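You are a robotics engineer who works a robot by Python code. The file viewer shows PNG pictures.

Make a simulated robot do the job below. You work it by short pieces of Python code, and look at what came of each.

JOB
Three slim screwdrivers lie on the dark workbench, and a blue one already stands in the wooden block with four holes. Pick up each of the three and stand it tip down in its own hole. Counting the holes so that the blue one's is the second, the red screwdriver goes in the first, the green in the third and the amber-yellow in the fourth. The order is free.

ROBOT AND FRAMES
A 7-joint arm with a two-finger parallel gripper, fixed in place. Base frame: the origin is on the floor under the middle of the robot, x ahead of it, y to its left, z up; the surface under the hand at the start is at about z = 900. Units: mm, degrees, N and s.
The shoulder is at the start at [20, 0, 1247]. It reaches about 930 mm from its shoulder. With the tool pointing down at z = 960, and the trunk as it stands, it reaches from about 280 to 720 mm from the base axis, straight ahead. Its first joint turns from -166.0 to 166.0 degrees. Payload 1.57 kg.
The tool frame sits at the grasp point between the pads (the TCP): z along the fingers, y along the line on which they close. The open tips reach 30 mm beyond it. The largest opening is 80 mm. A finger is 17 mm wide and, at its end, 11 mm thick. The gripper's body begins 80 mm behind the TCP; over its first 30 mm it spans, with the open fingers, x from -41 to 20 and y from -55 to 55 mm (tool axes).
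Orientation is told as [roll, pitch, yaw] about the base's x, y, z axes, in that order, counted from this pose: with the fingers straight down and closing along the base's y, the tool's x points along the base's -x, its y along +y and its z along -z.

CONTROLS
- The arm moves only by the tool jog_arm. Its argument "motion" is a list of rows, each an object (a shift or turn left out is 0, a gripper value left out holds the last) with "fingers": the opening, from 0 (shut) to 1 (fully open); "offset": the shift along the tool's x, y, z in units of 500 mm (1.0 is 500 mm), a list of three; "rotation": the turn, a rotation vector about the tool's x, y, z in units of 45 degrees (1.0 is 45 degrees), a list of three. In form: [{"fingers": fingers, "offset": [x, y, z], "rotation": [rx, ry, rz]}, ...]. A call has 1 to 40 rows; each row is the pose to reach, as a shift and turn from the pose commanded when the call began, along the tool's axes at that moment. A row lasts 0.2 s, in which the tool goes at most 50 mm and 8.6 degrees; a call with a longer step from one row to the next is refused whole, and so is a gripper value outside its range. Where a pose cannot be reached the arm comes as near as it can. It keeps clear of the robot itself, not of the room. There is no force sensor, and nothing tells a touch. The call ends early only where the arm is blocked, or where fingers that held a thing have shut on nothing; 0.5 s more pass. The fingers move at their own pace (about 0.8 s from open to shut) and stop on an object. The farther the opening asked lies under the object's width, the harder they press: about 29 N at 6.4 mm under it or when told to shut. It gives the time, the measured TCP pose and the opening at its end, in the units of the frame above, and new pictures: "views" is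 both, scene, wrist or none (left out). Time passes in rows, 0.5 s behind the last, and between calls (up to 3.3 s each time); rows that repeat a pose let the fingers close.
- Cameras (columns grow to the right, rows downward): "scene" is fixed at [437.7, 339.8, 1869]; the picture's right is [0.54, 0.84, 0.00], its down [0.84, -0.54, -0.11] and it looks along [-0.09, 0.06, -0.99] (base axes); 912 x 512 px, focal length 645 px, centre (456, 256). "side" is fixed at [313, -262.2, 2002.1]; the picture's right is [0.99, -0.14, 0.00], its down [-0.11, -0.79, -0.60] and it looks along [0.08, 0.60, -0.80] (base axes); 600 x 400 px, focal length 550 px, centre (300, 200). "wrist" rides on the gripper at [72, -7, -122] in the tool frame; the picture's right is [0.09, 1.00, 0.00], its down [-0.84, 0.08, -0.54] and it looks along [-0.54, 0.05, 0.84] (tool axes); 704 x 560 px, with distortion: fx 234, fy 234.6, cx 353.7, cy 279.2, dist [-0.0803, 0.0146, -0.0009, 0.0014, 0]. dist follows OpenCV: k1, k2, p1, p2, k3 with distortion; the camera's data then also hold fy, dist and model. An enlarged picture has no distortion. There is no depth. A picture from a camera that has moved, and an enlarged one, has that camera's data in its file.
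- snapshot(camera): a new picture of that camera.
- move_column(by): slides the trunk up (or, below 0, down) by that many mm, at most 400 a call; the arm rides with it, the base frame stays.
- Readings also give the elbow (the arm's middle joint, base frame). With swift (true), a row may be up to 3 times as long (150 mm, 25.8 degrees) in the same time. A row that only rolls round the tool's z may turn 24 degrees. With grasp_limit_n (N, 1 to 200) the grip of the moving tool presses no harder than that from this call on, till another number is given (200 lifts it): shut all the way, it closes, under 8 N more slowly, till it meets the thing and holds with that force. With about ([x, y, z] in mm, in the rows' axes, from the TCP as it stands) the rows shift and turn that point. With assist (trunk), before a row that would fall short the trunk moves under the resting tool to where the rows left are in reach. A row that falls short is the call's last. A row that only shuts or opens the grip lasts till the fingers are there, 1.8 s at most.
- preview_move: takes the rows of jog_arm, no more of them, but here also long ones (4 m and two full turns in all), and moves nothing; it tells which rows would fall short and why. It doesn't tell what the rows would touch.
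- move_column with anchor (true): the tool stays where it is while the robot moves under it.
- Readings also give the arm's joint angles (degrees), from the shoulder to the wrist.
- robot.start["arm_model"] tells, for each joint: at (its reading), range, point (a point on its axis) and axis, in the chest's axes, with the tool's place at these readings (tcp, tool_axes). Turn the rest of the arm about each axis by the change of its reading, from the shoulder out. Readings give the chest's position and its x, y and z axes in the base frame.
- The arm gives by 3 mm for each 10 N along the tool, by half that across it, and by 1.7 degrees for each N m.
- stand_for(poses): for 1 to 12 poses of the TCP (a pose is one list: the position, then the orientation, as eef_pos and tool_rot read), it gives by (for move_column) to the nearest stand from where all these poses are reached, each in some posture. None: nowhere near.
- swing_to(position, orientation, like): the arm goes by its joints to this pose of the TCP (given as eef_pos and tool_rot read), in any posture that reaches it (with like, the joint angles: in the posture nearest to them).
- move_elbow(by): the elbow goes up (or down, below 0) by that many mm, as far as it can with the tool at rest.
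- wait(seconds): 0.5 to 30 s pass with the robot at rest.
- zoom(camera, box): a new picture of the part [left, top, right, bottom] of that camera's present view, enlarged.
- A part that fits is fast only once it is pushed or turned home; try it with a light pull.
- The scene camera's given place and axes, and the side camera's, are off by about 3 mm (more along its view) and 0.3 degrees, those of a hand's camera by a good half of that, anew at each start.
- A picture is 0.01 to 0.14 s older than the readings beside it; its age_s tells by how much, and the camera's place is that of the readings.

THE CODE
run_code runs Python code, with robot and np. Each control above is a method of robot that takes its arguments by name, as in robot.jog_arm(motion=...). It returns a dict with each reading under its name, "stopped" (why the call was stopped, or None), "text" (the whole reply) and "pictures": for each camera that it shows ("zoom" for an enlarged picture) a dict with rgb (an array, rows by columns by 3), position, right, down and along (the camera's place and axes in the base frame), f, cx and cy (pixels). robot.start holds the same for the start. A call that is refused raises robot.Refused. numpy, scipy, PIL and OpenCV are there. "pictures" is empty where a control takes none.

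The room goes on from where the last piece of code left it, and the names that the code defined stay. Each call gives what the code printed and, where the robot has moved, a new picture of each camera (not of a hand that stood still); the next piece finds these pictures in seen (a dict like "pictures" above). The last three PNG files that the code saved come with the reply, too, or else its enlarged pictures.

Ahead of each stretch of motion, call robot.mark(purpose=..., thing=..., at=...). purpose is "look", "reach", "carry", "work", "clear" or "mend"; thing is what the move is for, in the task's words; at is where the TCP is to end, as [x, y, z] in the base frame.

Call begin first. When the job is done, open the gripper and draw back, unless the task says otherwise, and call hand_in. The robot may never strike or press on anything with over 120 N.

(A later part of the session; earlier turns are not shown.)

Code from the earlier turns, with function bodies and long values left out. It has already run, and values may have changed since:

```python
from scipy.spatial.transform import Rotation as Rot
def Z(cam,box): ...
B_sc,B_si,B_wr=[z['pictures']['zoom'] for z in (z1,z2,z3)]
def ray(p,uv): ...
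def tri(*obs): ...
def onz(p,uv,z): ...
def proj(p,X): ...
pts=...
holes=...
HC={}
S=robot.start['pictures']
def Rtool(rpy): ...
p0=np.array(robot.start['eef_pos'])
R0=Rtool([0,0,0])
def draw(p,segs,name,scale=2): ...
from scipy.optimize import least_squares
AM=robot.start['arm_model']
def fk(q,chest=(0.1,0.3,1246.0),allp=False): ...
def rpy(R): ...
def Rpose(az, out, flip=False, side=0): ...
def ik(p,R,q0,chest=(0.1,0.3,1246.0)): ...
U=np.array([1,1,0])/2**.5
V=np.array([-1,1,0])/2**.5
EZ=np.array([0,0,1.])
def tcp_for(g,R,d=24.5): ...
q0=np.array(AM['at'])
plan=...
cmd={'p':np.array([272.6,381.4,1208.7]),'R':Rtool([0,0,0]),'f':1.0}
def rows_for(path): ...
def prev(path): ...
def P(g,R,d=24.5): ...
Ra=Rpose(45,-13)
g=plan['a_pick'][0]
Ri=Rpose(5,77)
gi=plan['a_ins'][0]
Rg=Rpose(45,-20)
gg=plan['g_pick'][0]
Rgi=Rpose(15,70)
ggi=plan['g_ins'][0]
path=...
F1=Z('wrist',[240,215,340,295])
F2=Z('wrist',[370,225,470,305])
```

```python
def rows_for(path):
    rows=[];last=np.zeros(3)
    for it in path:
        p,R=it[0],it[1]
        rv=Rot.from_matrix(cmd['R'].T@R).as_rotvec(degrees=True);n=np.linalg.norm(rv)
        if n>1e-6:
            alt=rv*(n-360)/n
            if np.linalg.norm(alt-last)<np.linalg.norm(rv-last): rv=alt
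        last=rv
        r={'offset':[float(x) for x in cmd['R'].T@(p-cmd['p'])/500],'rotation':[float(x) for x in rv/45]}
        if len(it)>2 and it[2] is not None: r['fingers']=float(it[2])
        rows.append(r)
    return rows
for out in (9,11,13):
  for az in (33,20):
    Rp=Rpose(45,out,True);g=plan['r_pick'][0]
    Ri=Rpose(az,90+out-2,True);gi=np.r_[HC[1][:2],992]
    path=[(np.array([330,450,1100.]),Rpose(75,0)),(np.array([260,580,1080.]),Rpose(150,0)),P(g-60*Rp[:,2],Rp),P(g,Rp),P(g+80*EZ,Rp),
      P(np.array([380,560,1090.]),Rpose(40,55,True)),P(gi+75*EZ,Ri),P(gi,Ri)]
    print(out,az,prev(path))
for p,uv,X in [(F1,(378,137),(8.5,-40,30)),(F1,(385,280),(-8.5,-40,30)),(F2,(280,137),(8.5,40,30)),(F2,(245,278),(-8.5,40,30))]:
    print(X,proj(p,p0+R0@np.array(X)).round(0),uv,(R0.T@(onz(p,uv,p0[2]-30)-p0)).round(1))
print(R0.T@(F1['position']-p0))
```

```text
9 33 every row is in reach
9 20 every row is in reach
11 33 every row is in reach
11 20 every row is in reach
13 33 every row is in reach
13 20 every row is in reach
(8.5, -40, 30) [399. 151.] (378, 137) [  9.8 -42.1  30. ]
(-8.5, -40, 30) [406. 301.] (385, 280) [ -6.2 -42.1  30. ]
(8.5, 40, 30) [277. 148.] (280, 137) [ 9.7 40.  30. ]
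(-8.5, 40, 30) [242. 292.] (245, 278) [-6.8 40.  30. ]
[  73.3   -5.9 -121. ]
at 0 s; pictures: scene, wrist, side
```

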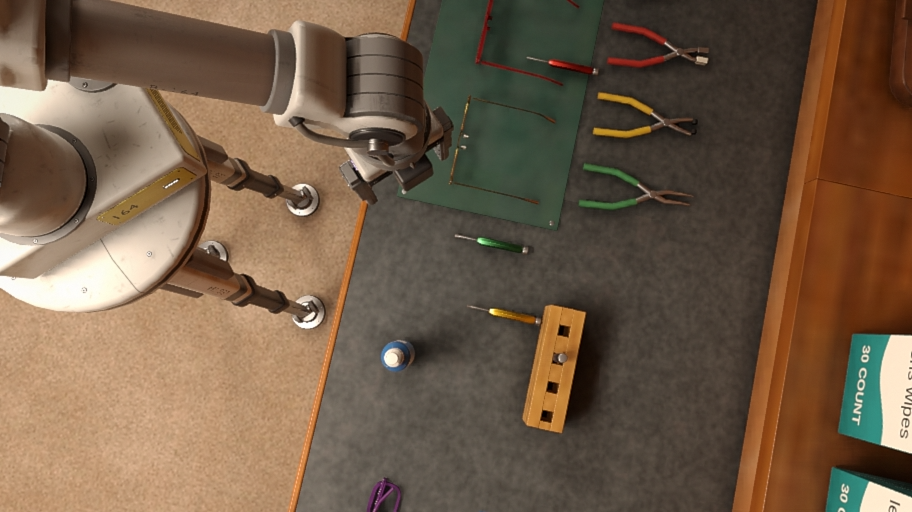

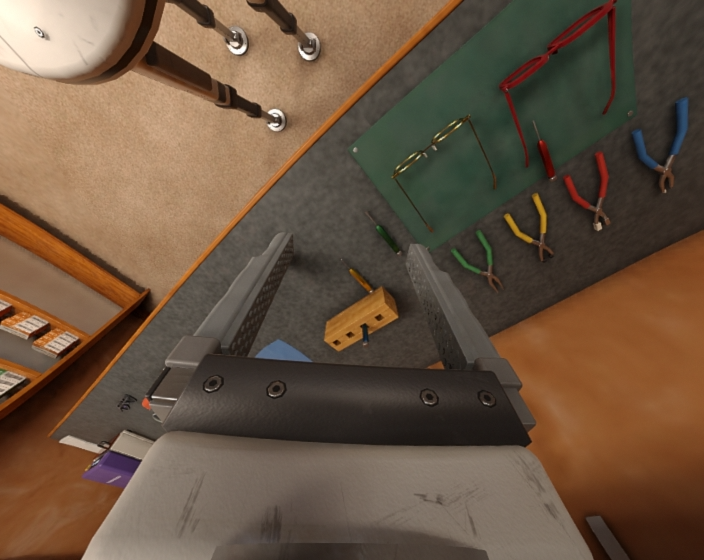

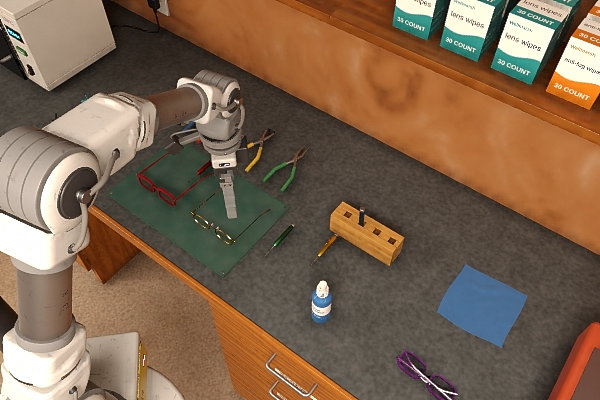

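```python
from math import comb
def bez(C):
    C=np.array(C,float);n=len(C)-1
    return lambda s: sum(comb(n,i)*s**i*(1-s)**(n-i)*C[i] for i in range(n+1))
def ramp(s,a,b):
    t=np.clip((s-a)/(b-a),0,1);return t*t*(3-2*t)
def soft(s,a,b,e=0.2):
    t=float(np.clip((s-a)/(b-a),0,1));k=1/(1-e)
    return k*t*t/(2*e) if t<e else (1-k*(1-t)**2/(2*e) if t>1-e else k*(t-e/2))
def slerp(Ra,Rb,t): return Ra@Rot.from_rotvec(t*Rot.from_matrix(Ra.T@Rb).as_rotvec()).as_matrix()
def timed(fn,v=40,w=7.5,acc=2.0,nmin=2):
    s=np.linspace(0,1,400);Q=[fn(x) for x in s]
    c=[0]+[max(np.linalg.norm(b[0]-a[0])/v,np.degrees(Rot.from_matrix(a[1].T@b[1]).magnitude())/w,1e-7) for a,b in zip(Q,Q[1:])]
    c=np.cumsum(c);n=max(nmin,int(np.ceil(c[-1]+acc)));e=min(0.5,acc/n)
    return [fn(float(np.interp(soft(i/n,0,1,e)*c[-1],c,s))) if i<n else fn(1.0) for i in range(1,n+1)]
log=[]
def go(path,**kw):
    r=robot.jog_arm(motion=rows_for(path),**kw)
    cmd['p'],cmd['R']=np.array(path[-1][0]),np.array(path[-1][1])
    if len(path[-1])>2 and path[-1][2] is not None: cmd['f']=path[-1][2]
    print(r['text']);print('stopped',r['stopped'],'rows',len(path),'cmd',cmd['p'].round(1),rpy(cmd['R']).round(1),'fk',fk(r['joint angles'],r['chest position'])[0].round(1))
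    log.append((dict(cmd),r));return r
Ra=Rpose(45,-13);ga=632*U-38.3*V+906.3*EZ
pa=tcp_for(ga,Ra);pre=pa-45*Ra[:,2]
ps,Rs=cmd['p'].copy(),cmd['R'].copy()
bz=bez([ps,pre-130*Ra[:,2],pre])
path=timed(lambda s:(bz(s),slerp(Rs,Ra,soft(s,0,0.8)),1-0.62*ramp(s,0.05,0.7)))
print(prev(path))
robot.mark(purpose='reach',thing='amber-yellow screwdriver',at=[float(x) for x in pa])
r=go(path)
A1=Z('wrist',[270,150,450,340]);print({a:b for a,b in A1.items() if a!='rgb'})
A1s=Z('side',[290,160,425,275])
```

```text
every row is in reach
t: 3.0
eef_pos: [483.8, 429.6, 974.6]
tool_rot: [-0.2, 13.0, 45.0]
grip_width: 30.1
joint angles: [-39.9, 76.6, 9.9, 37.3, -10.3, 79.6, 1.4]
elbow: [290.4, 234.2, 1296.3]
joints allow a turn about the tool's z of: [180.0, -180.0]
trunk travel left (down, up): [-427.0, 53.0]
chest position: [0.1, 0.3, 1246.0]
chest axes: [[1.0, 0.0, 0.0], [0.0, 1.0, 0.0], [0.0, 0.0, 1.0]]
stopped None rows 12 cmd [485.  430.9 974. ] [ 0. 13. 45.] fk [484.5 429.9 973.5]
{'position': array([ 458.4,  395.3, 1107.8]), 'right': array([-0.7671,  0.6412,  0.0183]), 'down': array([0.608 , 0.7176, 0.3399]), 'along': array([ 0.2048,  0.2718, -0.9403]), 'f': 675.1, 'cx': 333.5, 'cy': 384.8, 'age_s': 0.046}
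at 3 s; pictures: scene, wrist, side, 081_zoom.png, 082_zoom.png
```

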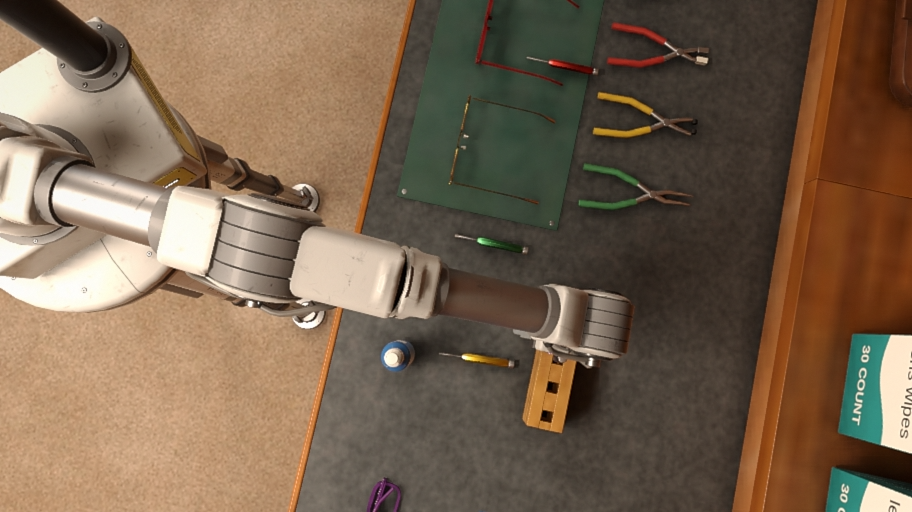

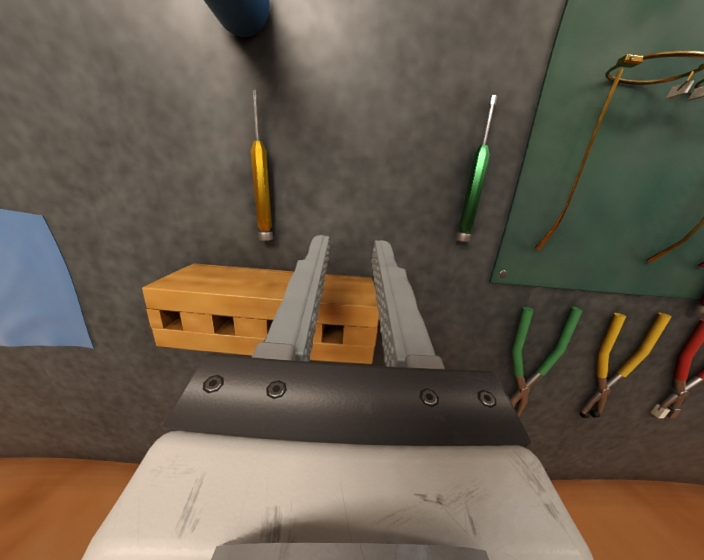

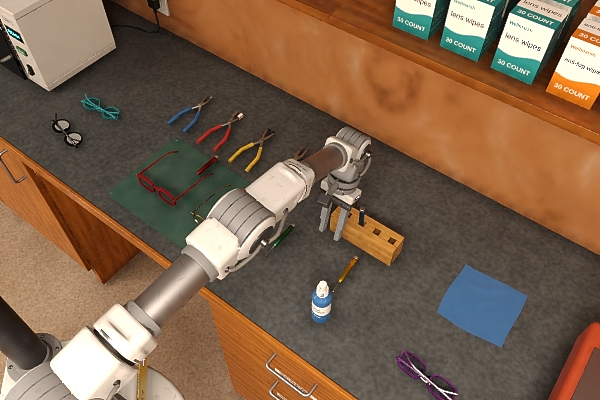

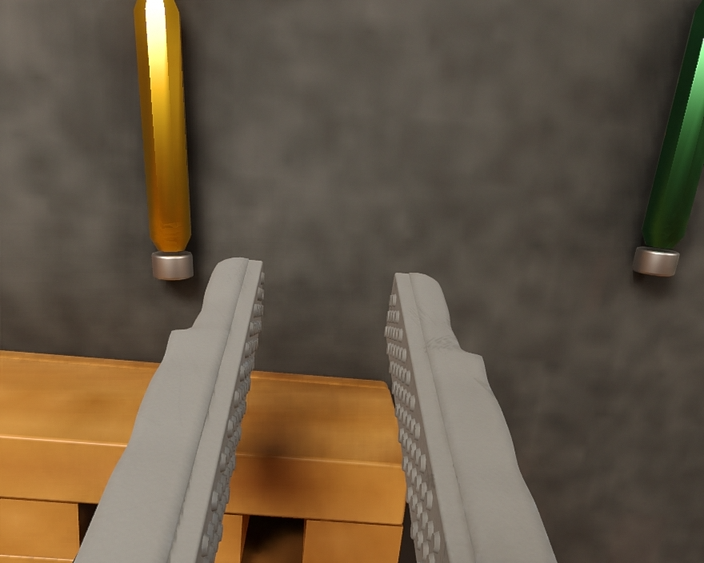

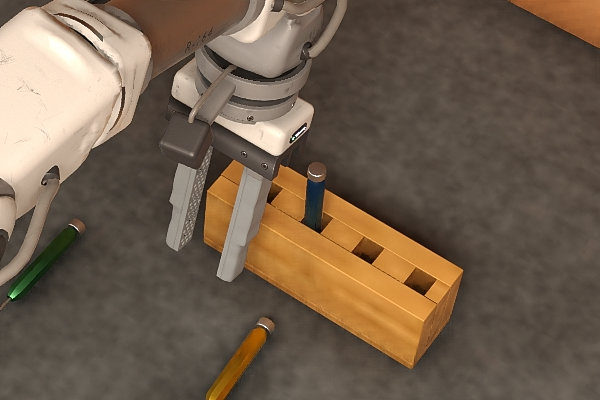

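```python
A_sc=Z('scene',[370,320,600,440])
A_si=Z('side',[295,245,385,330])
A_wr=Z('wrist',[180,75,345,255])
S1={k:v for k,v in seen.items()}
```

```text
at 3 s; pictures: 084_zoom.png, 085_zoom.png, 086_zoom.png
```

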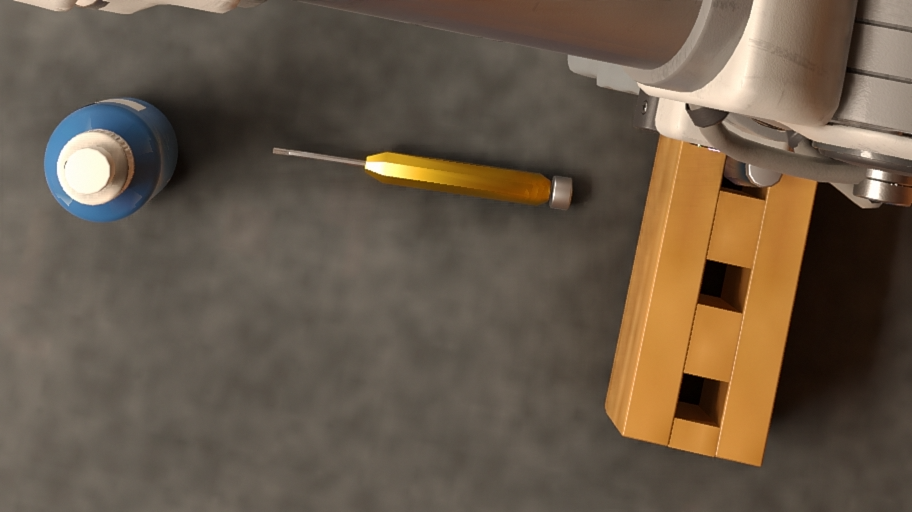

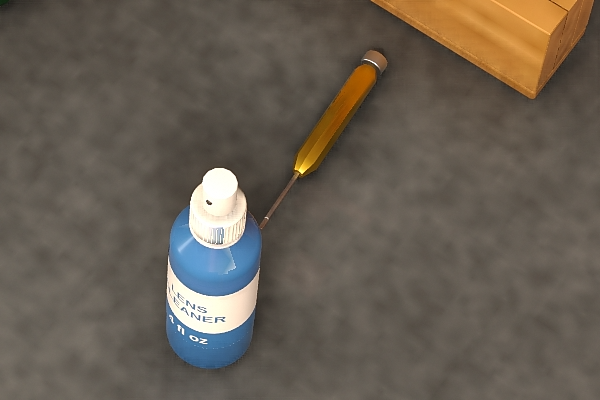

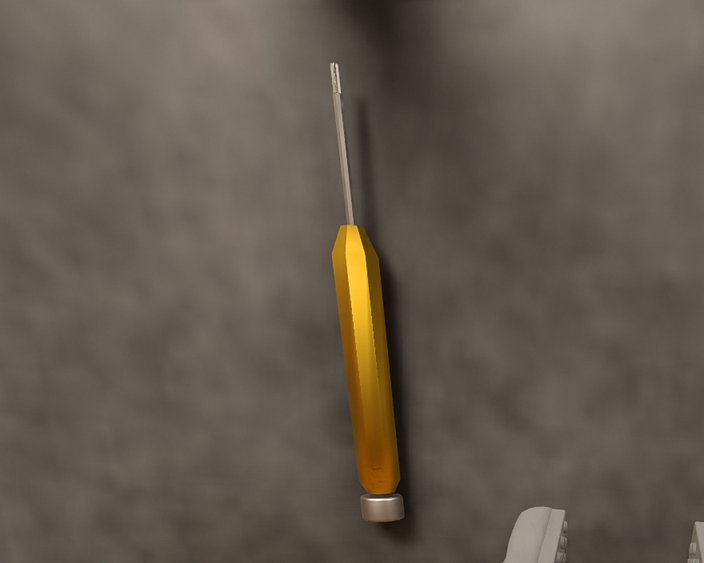

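```python
pts2={'a_tip':[(A_sc,(273,150)),(A_si,(261,228)),(A_wr,(334,63))],
'a_neck':[(A_sc,(366,163)),(A_si,(297,174)),(A_wr,(349.5,229))],
'a_cap':[(A_sc,(561,193)),(A_si,(375,62)),(A_wr,(382,507))]}
for k,v in pts2.items():
    X,e=tri(*v);print(k,X,e,'u,v',(X@U).round(1),(X@V).round(1),'wr only',onz(*v[2],906.3).round(1))
print('block c4',onz(A_sc,(623,435),962),onz(B_sc,(344,462),962))
G1=Z('wrist',[410,85,560,250]);B1=Z('wrist',[135,240,390,370])
```

```text
a_tip [461.  294.3 908.5] [2.6, 1.0, 2.6] u,v 534.1 -117.9 wr only [463.4 291.9 906.3]
a_neck [483.7 320.6 908.6] [2.9, 1.7, 3.5] u,v 568.7 -115.3 wr only [487.3 318.3 906.3]
a_cap [531.4 375.4 910.6] [2.8, 1.4, 2.1] u,v 641.2 -110.3 wr only [535.  373.8 906.3]
block c4 [605.87398237 348.43899939 962.        ] [606.17035453 348.36254799 962.        ]
at 3 s; pictures: 087_zoom.png, 088_zoom.png
```

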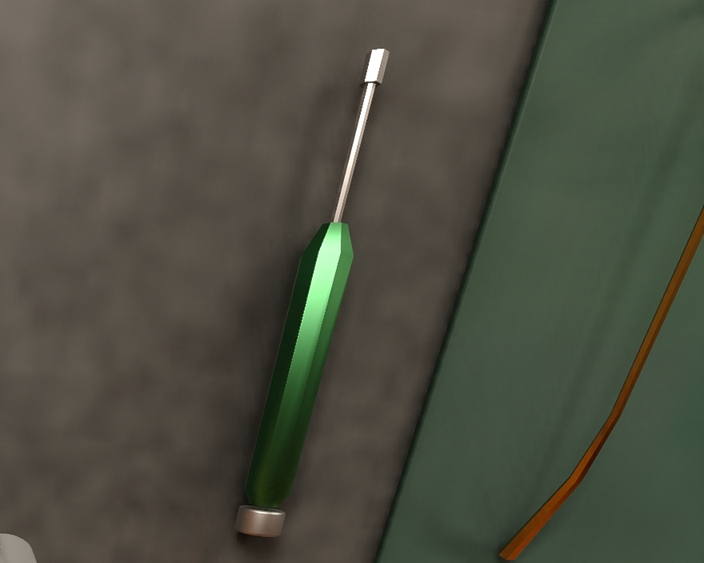

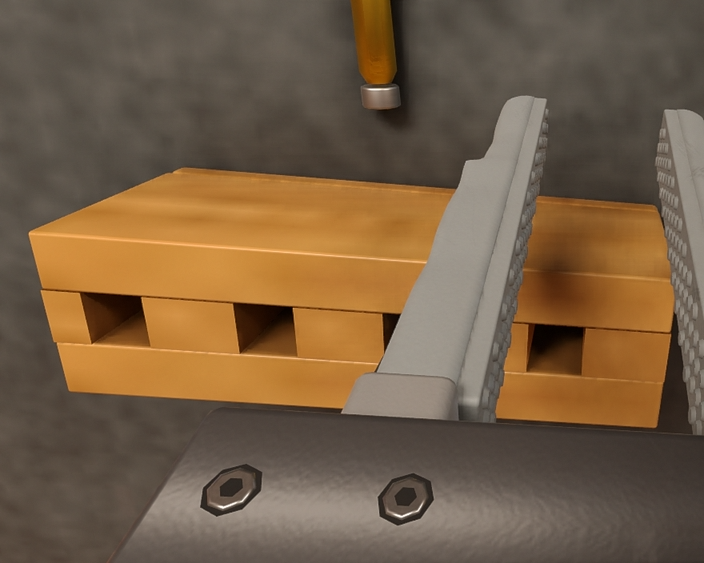

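```python
def camR(p): 
    M=np.array([p['right'],p['down'],p['along']]).T
    u,_,vt=np.linalg.svd(M);return u@vt
OBS=[] # (name,pic,uv)
def add(name,*obs):
    for p,uv in obs: OBS.append((name,p,uv))
for k in ['g_tip','g_neck','g_cap','r_tip','r_neck','r_cap','temple_end','temple_j','a_tip','a_neck','a_cap','c1','c2','c3','c4','b1','b4','blue']: add(k,*pts[k])
for k,v in pts2.items(): add(k+'2',*v)
for h,cs in holes.items():
    for i,c in enumerate(cs): add(f'h{h}{i}',*c)
add('g_tip',(G1,(380,52)));add('g_neck',(G1,(337,226)));add('g_cap',(G1,(261,521)))
for n,uv in {'h10':(584,327),'h11':(581,376),'h12':(526,373),'h13':(528,324),'h30':(293,307),'h31':(297,357),'h32':(238,353),'h33':(233,303),
 'h40':(141,296),'h41':(149,347),'h42':(89,344),'h43':(79,292),'c4':(29,232),'c3':(68,391),'c2':(658,427),'c1':(674,281)}.items(): add(n,(B1,uv))
# fingertip corners: (picture, pixel, sign x, sign y, opening, pose index)
FO=[(F1,(378,137),1,-1,80,0),(F1,(385,280),-1,-1,80,0),(F2,(280,137),1,1,80,0),(F2,(245,278),-1,1,80,0),
    (A1,(262,261),1,-1,30.3,1),(A1,(395,273),1,1,30.3,1)]
POS=[(robot.start,F1),(log[0][1],A1)]
Rm=R0.T@camR(F1);tm=np.array([72.,-7,-122])
def pose_idx(p):
    return int(np.argmin([np.linalg.norm(p['position']-w['position'])+100*np.linalg.norm(p['along']-w['along']) for _,w in POS]))
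def kind(p): return 'scene' if abs(p['position'][2]-1869)<.2 else ('side' if abs(p['position'][2]-2002.1)<.2 else 'wrist')
def pose_prior(r,w):
    R=camR(w)@Rm.T
    pf,Rf=fk(r['joint angles'],r['chest position'])
    p=np.mean([w['position']-R@tm,r['eef_pos'],pf],0)
    return p,Rot.from_matrix([R,Rtool(r['tool_rot']),Rf]).mean().as_matrix()
def rv(x): return Rot.from_rotvec(np.radians(x)).as_matrix()
SOL={}
def campose(p,x,PP,k=None,i=None):
    k=k or kind(p)
    if k=='scene': return p['position']+x[0:3],rv(x[3:6])@camR(p)
    if k=='side': return p['position']+x[6:9],rv(x[9:12])@camR(p)
    i=pose_idx(p) if i is None else i
    pp,RR=PP[i];return pp+RR@(tm+x[12:15]),RR@rv(x[15:18])@Rm
def BA():
    names=sorted({o[0] for o in OBS});ni={n:i for i,n in enumerate(names)}
    X0=np.array([tri(*[(p,uv) for n,p,uv in OBS if n==m])[0] for m in names])
    pri=[pose_prior(*a) for a in POS];np_=len(POS)
    key=lambda p:(kind(p),pose_idx(p) if kind(p)=='wrist' else 0)
    K=[key(o[1]) for o in OBS];KF=[key(o[0]) for o in FO];rep={k:o[1] for k,o in zip(K,OBS)};rep.update({k:o[0] for k,o in zip(KF,FO)})
    def poses(x): return [(pri[i][0]+x[20+6*i:23+6*i],rv(x[23+6*i:26+6*i])@pri[i][1]) for i in range(np_)]
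    def f(x):
        PP=poses(x);X=x[20+6*np_:].reshape(-1,3);C={k:campose(p,x,PP,*k) for k,p in rep.items()};res=[]
        def e(p,k,uv,P,sig):
            o,R=C[k];q=R.T@(P-o)
            return np.array([q[0]-q[2]*(uv[0]-p['cx'])/p['f'],q[1]-q[2]*(uv[1]-p['cy'])/p['f']])/sig
        for (n,p,uv),k in zip(OBS,K): res.append(e(p,k,uv,X[ni[n]],0.4 if k[0]=='wrist' else 0.5))
        for (p,uv,sx,sy,w,i),k in zip(FO,KF): res.append(e(p,k,uv,PP[i][0]+PP[i][1]@np.array([sx*(8.2+x[18]),sy*(w/2+.8+x[19]),29.8]),0.25))
        res+= [x[0:3]/3,x[3:6]/.25,x[6:9]/3,x[9:12]/.25,x[12:15]/1.5,x[15:18]/.17,x[18:20]/.4,(x[20:20+6*np_].reshape(-1,6)/[.35,.35,.35,.07,.07,.07]).ravel()]
        return np.concatenate(res)
    s=least_squares(f,np.r_[np.zeros(20+6*np_),X0.ravel()],loss='soft_l1',f_scale=2)
    SOL.update(x=s.x,PP=poses(s.x),X={n:s.x[20+6*np_:].reshape(-1,3)[i] for n,i in ni.items()})
    print('rms',np.sqrt(np.mean(s.fun**2)).round(2),'cams',s.x[:20].round(2))
def fix(p):
    o,R=campose(p,SOL['x'],SOL['PP']);q=dict(p);q.update(position=o,right=R[:,0],down=R[:,1],along=R[:,2]);return q
np.set_printoptions(suppress=True,linewidth=150)
BA()
for n,X in SOL['X'].items():
    if n[0]!='h': print(n,X.round(1))
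for h in (1,3,4): HC[h]=np.mean([SOL['X'][f'h{h}{i}'] for i in range(4)],0);print(h,HC[h].round(1))
for p,R in SOL['PP']: print(p.round(1),rpy(R).round(2))
```

```text
rms 0.63 cams [ 0.05  0.29  0.42 -0.09 -0.11 -0.03  1.11 -0.66  0.25 -0.04 -0.07  0.05 -0.27  2.17  1.64  0.02 -0.15 -0.07 -0.09  0.03]
a_cap [500.8 444.7 906.2]
a_cap2 [533.4 375.5 906.2]
a_neck [448.5 392.6 905.8]
a_neck2 [485.3 320.1 905.5]
a_tip [424.3 368.  905.6]
a_tip2 [462.3 293.7 906.1]
b1 [489.  467.1 899.7]
b4 [608.3 347.6 899.9]
blue [ 550.5  433.4 1018.7]
c1 [488.7 467.  959.5]
c2 [522.5 501.2 961.4]
c3 [642.5 382.1 961.2]
c4 [608.  347.3 960.7]
g_cap [401.9 486.7 906.6]
g_neck [349.9 434.9 906.1]
g_tip [325.4 410.2 906.6]
r_cap [228.5 729.4 908.9]
r_neck [176.3 677.8 908.7]
r_tip [152.5 651.9 911.2]
temple_end [217.9 677.4 903.7]
temple_j [176.1 631.6 927.6]
1 [527.7 461.4 961.6]
3 [584.2 405.  961.4]
4 [612.4 376.6 961.5]
[ 272.5  381.7 1208.3] [-0.03 -0.01  0.01]
[484.  430.  973.6] [-0.14 12.94 44.94]
at 3 s; pictures: none, as the robot has not moved
```

```python
def boxpts(x,y,z,st=4):
    g=np.meshgrid(*[np.linspace(a,b,max(2,int((b-a)/st)+1)) for a,b in (x,y,z)],indexing='ij');Pp=np.stack(g,-1)
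    m=np.ones(Pp.shape[:3],bool);m[1:-1,1:-1,1:-1]=False;return Pp[m]
def cylpts(r,z0,z1): return np.array([[r*np.cos(a),r*np.sin(a),z] for a in np.linspace(0,6.28,36) for z in np.linspace(z0,z1,max(2,int((z1-z0)/8)))])
def handpts(w):
    d={'fingers':np.vstack([boxpts((-8.5,8.5),(w/2,w/2+11),(0,30),2)*[1,s,1] for s in (1,-1)]+[boxpts((-10.5,10.5),(w/2,w/2+16),(-60,0))*[1,s,1] for s in (1,-1)]+[boxpts((-13,13),(0,w/2+17),(-80,-58))*[1,s,1] for s in (1,-1)]),
    'body':boxpts((-20,20),(-46,46),(-125,-80)),'box':boxpts((-43,-20),(-17,17),(-135,-80)),
    'wrist':np.vstack([cylpts(41,-160,-115),cylpts(38,-255,-160)]),'cam':np.vstack([boxpts((60,99),(-25,11),(-155,-112)),boxpts((38,70),(-15,5),(-150,-125))])}
    return d
def seg(Pp,a,b,r):
    a=np.array(a,float);b=np.array(b,float);t=np.clip((Pp-a)@(b-a)/((b-a)@(b-a)),0,1);return np.linalg.norm(Pp-a-t[:,None]*(b-a),axis=1)-r
def blockd(Pp):
    c=np.mean([SOL['X'][k] for k in ('c1','c2','c3','c4')],0);q=np.abs(np.c_[(Pp-c)@U,(Pp-c)@V,Pp[:,2]-930.7])-[24.5,84.7,30.8]
    return np.linalg.norm(np.maximum(q,0),axis=1)+np.minimum(q.max(1),0)
SC=fix(S['scene'])
def sg(a,za,b,zb,r):
    A,B=onz(SC,a,za),onz(SC,b,zb);return lambda Pp:seg(Pp,A,B,r)
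OB={'table':lambda Pp:Pp[:,2]-900,'block':blockd,'blue':lambda Pp:seg(Pp,(555,433,960),(550.5,433.4,1015),6.5),
'bottle':lambda Pp:np.minimum(seg(Pp,(431,252,900),(431,252,995),23),seg(Pp,(431,252,990),(431,252,1030),13)),
'green':lambda Pp:seg(Pp,SOL['X']['g_tip'],SOL['X']['g_cap'],6),
'gold1':sg((452,182),940,(538,203),905,4),'gold2':sg((469,97),940,(555,121),905,4),'gold3':sg((452,182),940,(469,97),940,10),
'redt1':sg((479,62),945,(540,75),926,3),'redt2':lambda Pp:seg(Pp,(190,646,922),SOL['X']['temple_end'],3),'redf':sg((479,62),945,(497,-25),945,12),
'plr':sg((610,61),905,(660,61),905,6),'ply':sg((600,96),905,(650,108),905,6),'ply2':sg((595,131),905,(645,131),905,6),'plg':sg((585,167),905,(635,180),905,6)}
def clear(path,w=None,skip=(),extra=None,show=25):
    best={}
    for i,it in enumerate(path):
        ww=w if w is not None else it[2]*80
        H=handpts(ww)
        if extra is not None: H['held']=extra
        for n,Pp in H.items():
            W=Pp@it[1].T+it[0]
            for o,fn in OB.items():
                if o in skip: continue
                d=fn(W).min()
                if d<best.get((n,o),(1e9,))[0]: best[(n,o)]=(round(float(d),1),i)
    print('clearances',sorted([(v,k) for k,v in best.items() if v[0]<show]))
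def dense(fn,n=60): return [fn(s) for s in np.linspace(0,1,n)]
def grasp_pose(tip,cap,dcap,out,ztab,gap=1.0,flip=False):
    d=cap-tip;az=np.degrees(np.arctan2(d[1],d[0]));d=d/np.linalg.norm(d)
    g=cap-(dcap-3.5)*d;R=Rpose(az,out,flip);a=np.radians(abs(out))
    zt=ztab+gap+30*np.cos(a)+8.5*np.sin(a)
    return g-R[:,2]*(zt-g[2])/np.cos(a),R,g
X=SOL['X']
pa,Ra,ga=grasp_pose(X['a_tip2'],X['a_cap2'],35,-15,900)
print(pa,rpy(Ra),ga)
ps,Rs=cmd['p'].copy(),cmd['R'].copy();bias=np.array([0.8,0.7,0.3])
bz=bez([ps,pa-55*Ra[:,2],pa-45*Ra[:,2],pa+bias])
fa=lambda s:(bz(s),slerp(Rs,Ra,soft(s,0,0.6)),0.38)
clear(dense(fa))
def held(tip,cap,p,R): return np.array([R.T@(tip+t*(cap-tip)-p) for t in np.linspace(0,1.03,25)])
ha=held(X['a_tip2'],X['a_cap2'],pa,Ra)
Ri=Rpose(8,75);pi_=np.r_[HC[4][:2],961.5+12]-Ri@ha[0]
bz2=bez([pa,pa-110*Ra[:,2],pi_+[-30,-10,50],pi_+[0,0,40],pi_])
fc=lambda s:(bz2(s),Rpose(49+(8-49)*soft(s,0.15,0.8),-15+90*soft(s,0.1,0.92)),0)
clear(dense(fc),w=12,extra=ha,show=60)
clear([(pi_-66*EZ,Ri)],w=30,show=60)
```

```text
[517.29233409 357.01473017 932.17773667] [ 0.         15.         49.00122861] [512.72351347 351.75867564 906.1869484 ]
clearances [((1.3, 59), ('fingers', 'table')), ((7.5, 48), ('box', 'blue')), ((17.7, 59), ('wrist', 'blue')), ((20.3, 0), ('fingers', 'block')), ((21.4, 2), ('fingers', 'blue'))]
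clearances [((1.0, 0), ('fingers', 'table')), ((6.1, 0), ('held', 'table')), ((8.2, 0), ('box', 'blue')), ((12.0, 59), ('held', 'block')), ((18.0, 0), ('wrist', 'blue')), ((28.8, 0), ('body', 'blue')), ((29.1, 0), ('held', 'bottle')), ((35.7, 0), ('fingers', 'block')), ((36.1, 3), ('fingers', 'blue')), ((36.5, 14), ('held', 'blue')), ((36.8, 0), ('box', 'block')), ((45.0, 0), ('body', 'block')), ((50.4, 59), ('cam', 'bottle'))]
clearances [((13.9, 0), ('fingers', 'block')), ((24.7, 0), ('cam', 'table')), ((26.9, 0), ('fingers', 'blue')), ((42.8, 0), ('wrist', 'bottle')), ((44.6, 0), ('body', 'blue')), ((46.5, 0), ('body', 'bottle')), ((46.9, 0), ('body', 'block')), ((50.1, 0), ('cam', 'bottle'))]
at 3 s; pictures: none, as the robot has not moved
```

```python
path=timed(fa,v=22,acc=2.5)
print(prev(path))
robot.mark(purpose='reach',thing='amber-yellow screwdriver',at=[float(x) for x in pa])
r=go(path)
A2=Z('wrist',[265,120,445,300])
A2s=Z('side',[310,195,400,290])
```

```text
every row is in reach
t: 5.3
eef_pos: [517.5, 357.7, 933.1]
tool_rot: [-0.1, 14.8, 48.8]
grip_width: 30.1
joint angles: [-33.6, 77.5, 8.9, 43.1, -12.3, 74.6, -7.3]
elbow: [315.5, 203.7, 1294.2]
joints allow a turn about the tool's z of: [190.0, -170.0]
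trunk travel left (down, up): [-427.0, 53.0]
chest position: [0.1, 0.3, 1246.0]
chest axes: [[1.0, 0.0, 0.0], [0.0, 1.0, 0.0], [0.0, 0.0, 1.0]]
stopped None rows 8 cmd [518.1 357.7 932.5] [ 0. 15. 49.] fk [518.4 357.7 932.2]
at 5 s; pictures: scene, wrist, side, 091_zoom.png, 092_zoom.png
```

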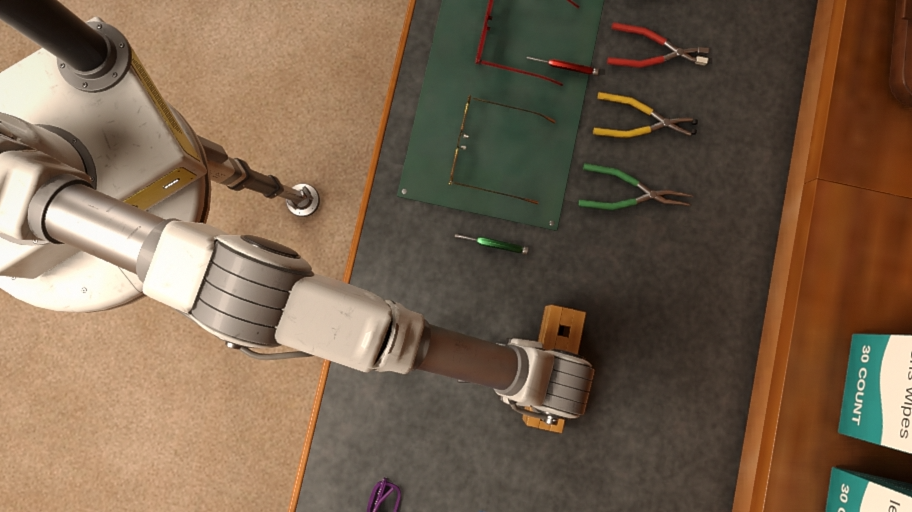

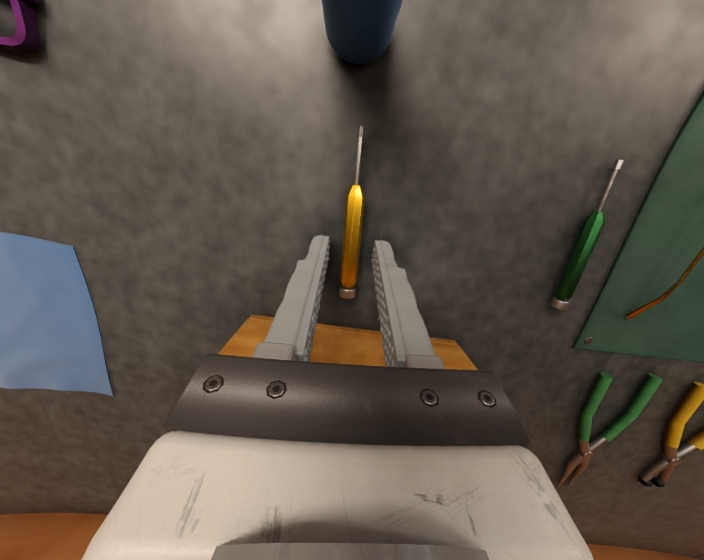

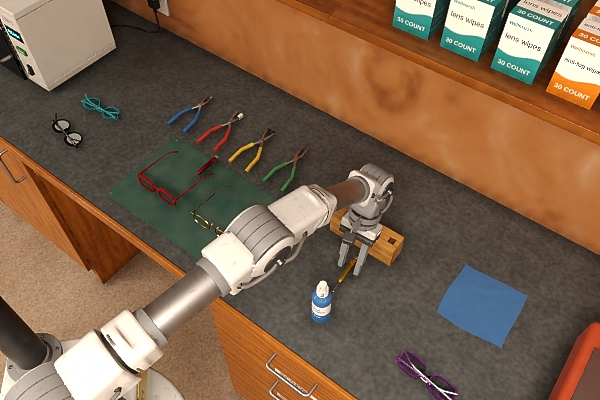

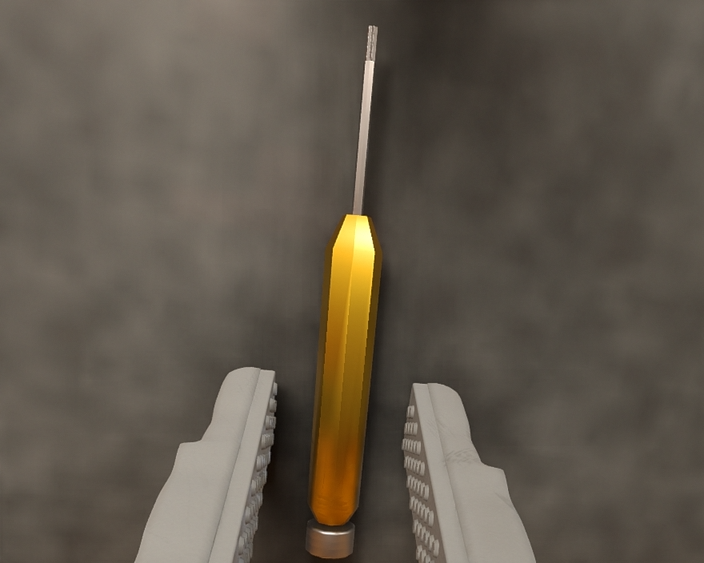

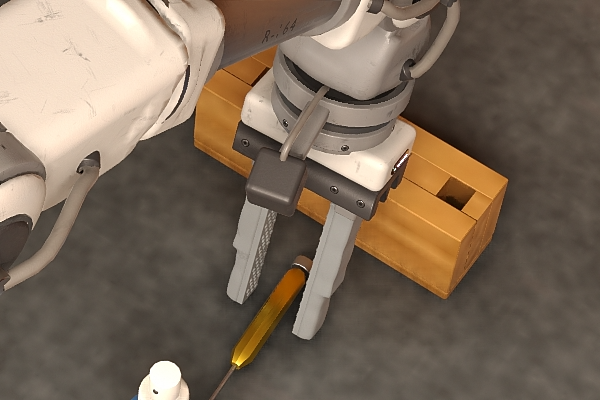

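```python
POS.append((r,A2));add('a_tip2',(A2,(372,26)));add('a_neck2',(A2,(357,218)));add('a_cap2',(A2,(330,540)))
r=go([(cmd['p'],cmd['R'],0.0)])
A3=Z('wrist',[265,120,445,300])
if 7<r['grip_width']<14:
    ps=cmd['p'].copy()
    bz2=bez([ps,ps-110*Ra[:,2],pi_+[-30,-10,50],pi_+[0,0,40],pi_])
    path=timed(fc,v=30,w=7.5,acc=3)
    t=prev(path);print(t)
    if 'every row' in t:
        robot.mark(purpose='carry',thing='amber-yellow screwdriver to the fourth hole',at=[float(x) for x in pi_-66*EZ])
        r=go(path)
        A4=Z('wrist',[275,70,445,300]);A4c=Z('scene',[490,370,610,450]);A4s=Z('side',[345,185,435,265])
```

```text
t: 6.1
eef_pos: [517.6, 357.6, 933.1]
tool_rot: [-0.1, 14.8, 48.8]
grip_width: 11.4
joint angles: [-33.6, 77.5, 8.8, 43.1, -12.2, 74.6, -7.3]
elbow: [316.6, 201.6, 1290.1]
joints allow a turn about the tool's z of: [190.0, -170.0]
trunk travel left (down, up): [-427.0, 53.0]
chest position: [0.1, 0.3, 1246.0]
chest axes: [[1.0, 0.0, 0.0], [0.0, 1.0, 0.0], [0.0, 0.0, 1.0]]
stopped None rows 1 cmd [518.1 357.7 932.5] [ 0. 15. 49.] fk [518.6 357.4 932.1]
every row is in reach
t: 10.4
eef_pos: [586.6, 371.5, 1057.0]
tool_rot: [-0.1, -75.0, 8.1]
grip_width: 11.4
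joint angles: [-87.6, 84.5, -63.8, 98.8, 30.2, -20.0, 51.7]
elbow: [66.6, 359.8, 1267.2]
joints allow a turn about the tool's z of: [270.0, -330.0]
trunk travel left (down, up): [-427.0, 53.0]
chest position: [-0.2, -0.3, 1247.1]
chest axes: [[1.0, 0.0, 0.0], [0.0, 1.0, 0.0], [0.0, 0.0, 1.0]]
stopped None rows 19 cmd [ 586.6  373.  1057.4] [  0. -75.   8.] fk [ 586.5  371.5 1056.3]
at 10 s; pictures: scene, wrist, side, 098_zoom.png, 099_zoom.png, 100_zoom.png
```

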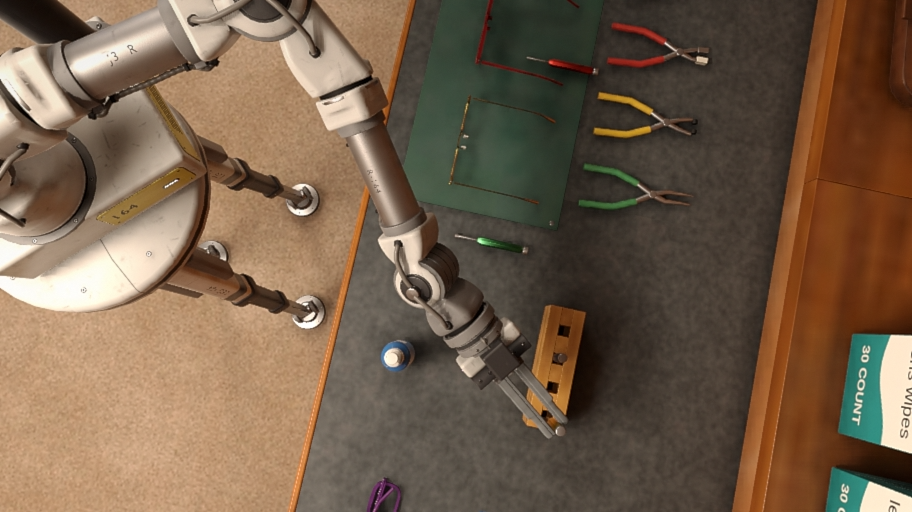

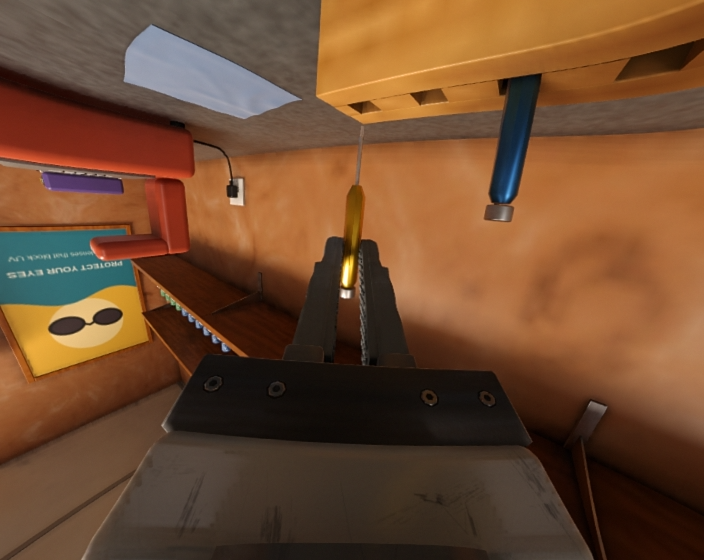

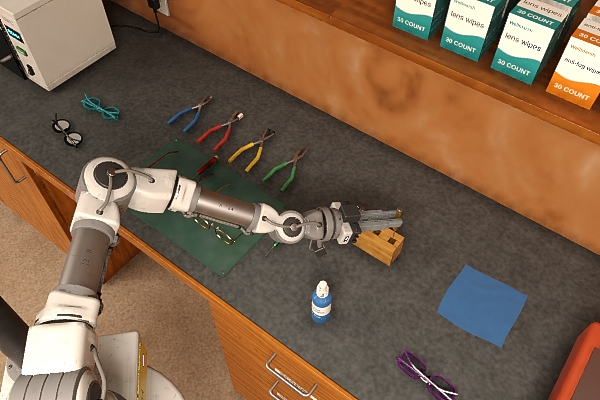

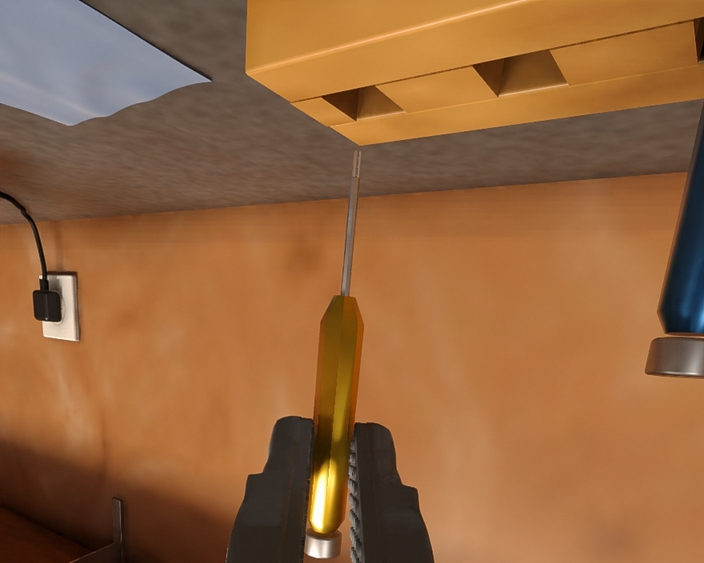

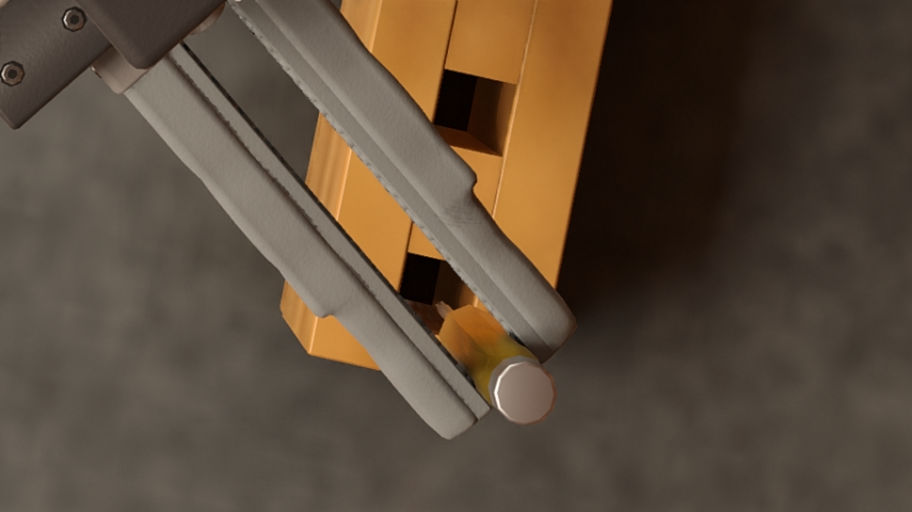

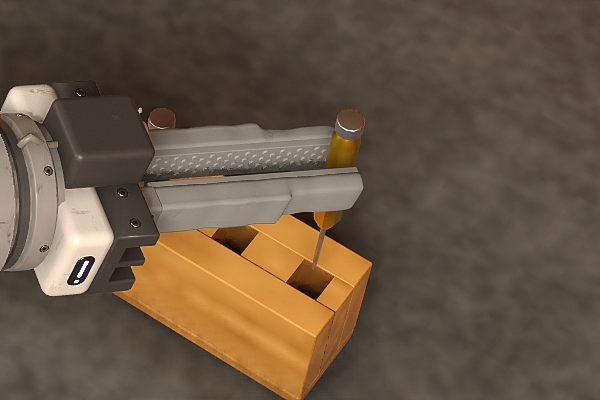

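```python
POS.append((r,A4))
add('a_tip3',(A4,(358,151)),(A4c,(438,303)),(A4s,(314.5,268)))
add('a_top3',(A4c,(525,392)),(A4s,(350,119)))
add('c4',(A4,(246,73)));add('c3',(A4,(359,145)))
for n,uv in {'h40':(375,85),'h41':(405,110),'h42':(356,120),'h43':(320,96),'h30':(549,49),'h31':(568,83),'h32':(498,97),'h33':(472,65)}.items(): add(n,(A4,uv))
BA();X=SOL['X']
for h in (1,3,4): HC[h]=np.mean([X[f'h{h}{i}'] for i in range(4)],0);print(h,HC[h].round(1))
for n in ('a_tip3','a_top3','g_tip','g_neck','g_cap','r_tip','r_neck','r_cap','b1','b4','blue'): print(n,X[n].round(1))
pp,RR=SOL['PP'][2];ha=held(X['a_tip2'],X['a_cap2'],pp,RR);print(pp,ha[0],ha[-1])
pp,RR=SOL['PP'][3];print('pose',pp,rpy(RR),'pred',pp+RR@ha[0],pp+RR@ha[-1])
```

```text
rms 0.61 cams [-0.08  0.28  0.56 -0.09 -0.13 -0.05  1.21 -0.85  0.3  -0.04 -0.07  0.03 -0.4   2.19  1.99  0.01 -0.16 -0.04 -0.1  -0.04]
1 [528.1 461.4 961.2]
3 [584.6 404.9 961. ]
4 [612.9 376.5 960.9]
a_tip3 [612.7 376.  971.3]
a_top3 [ 612.7  376.2 1083.6]
g_tip [325.6 410.3 906.1]
g_neck [350.2 435.  905.7]
g_cap [402.2 486.8 906.2]
r_tip [152.8 652.1 910.8]
r_neck [176.6 678.  908.3]
r_cap [228.8 729.6 908.5]
b1 [489.3 467.1 899.2]
b4 [608.7 347.5 899.4]
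blue [ 550.8  433.4 1018.3]
[517.91075591 357.57086546 931.88221633] [75.08577241 -0.48675549 47.00178503] [-32.93049243   0.01411944  18.16152543]
pose [ 586.32738     372.21338497 1056.43838206] [  0.0483934  -74.98064217   7.97440004] pred [612.07695589 375.3690987  971.7372678 ] [ 612.14601757  375.85994161 1083.53744321]
at 10 s; pictures: none, as the robot has not moved
```

```python
ps,Rs=cmd['p'].copy(),cmd['R'].copy()
pe=ps+[0.3,0.4,-64.5]
bz=bez([ps,ps+[0.3,0.4,-20],pe])
path=timed(lambda s:(bz(s),Rs,0.0),v=13,acc=3)
print(prev(path))
r=go(path)
A5=Z('wrist',[275,150,445,320]);A5c=Z('scene',[490,370,610,450]);A5s=Z('side',[345,185,435,265])
```

```text
every row is in reach
t: 12.3
eef_pos: [586.4, 373.9, 993.7]
tool_rot: [0.0, -74.9, 8.0]
grip_width: 11.4
joint angles: [-87.4, 94.2, -63.3, 93.7, 38.7, -19.3, 51.9]
elbow: [67.3, 355.5, 1207.2]
joints allow a turn about the tool's z of: [260.0, -320.0]
trunk travel left (down, up): [-427.0, 53.0]
chest position: [-0.2, -0.3, 1247.1]
chest axes: [[1.0, 0.0, 0.0], [0.0, 1.0, 0.0], [0.0, 0.0, 1.0]]
stopped None rows 8 cmd [586.9 373.4 992.9] [  0. -75.   8.] fk [586.6 373.2 993. ]
at 12 s; pictures: scene, wrist, side, 104_zoom.png, 105_zoom.png, 106_zoom.png
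```

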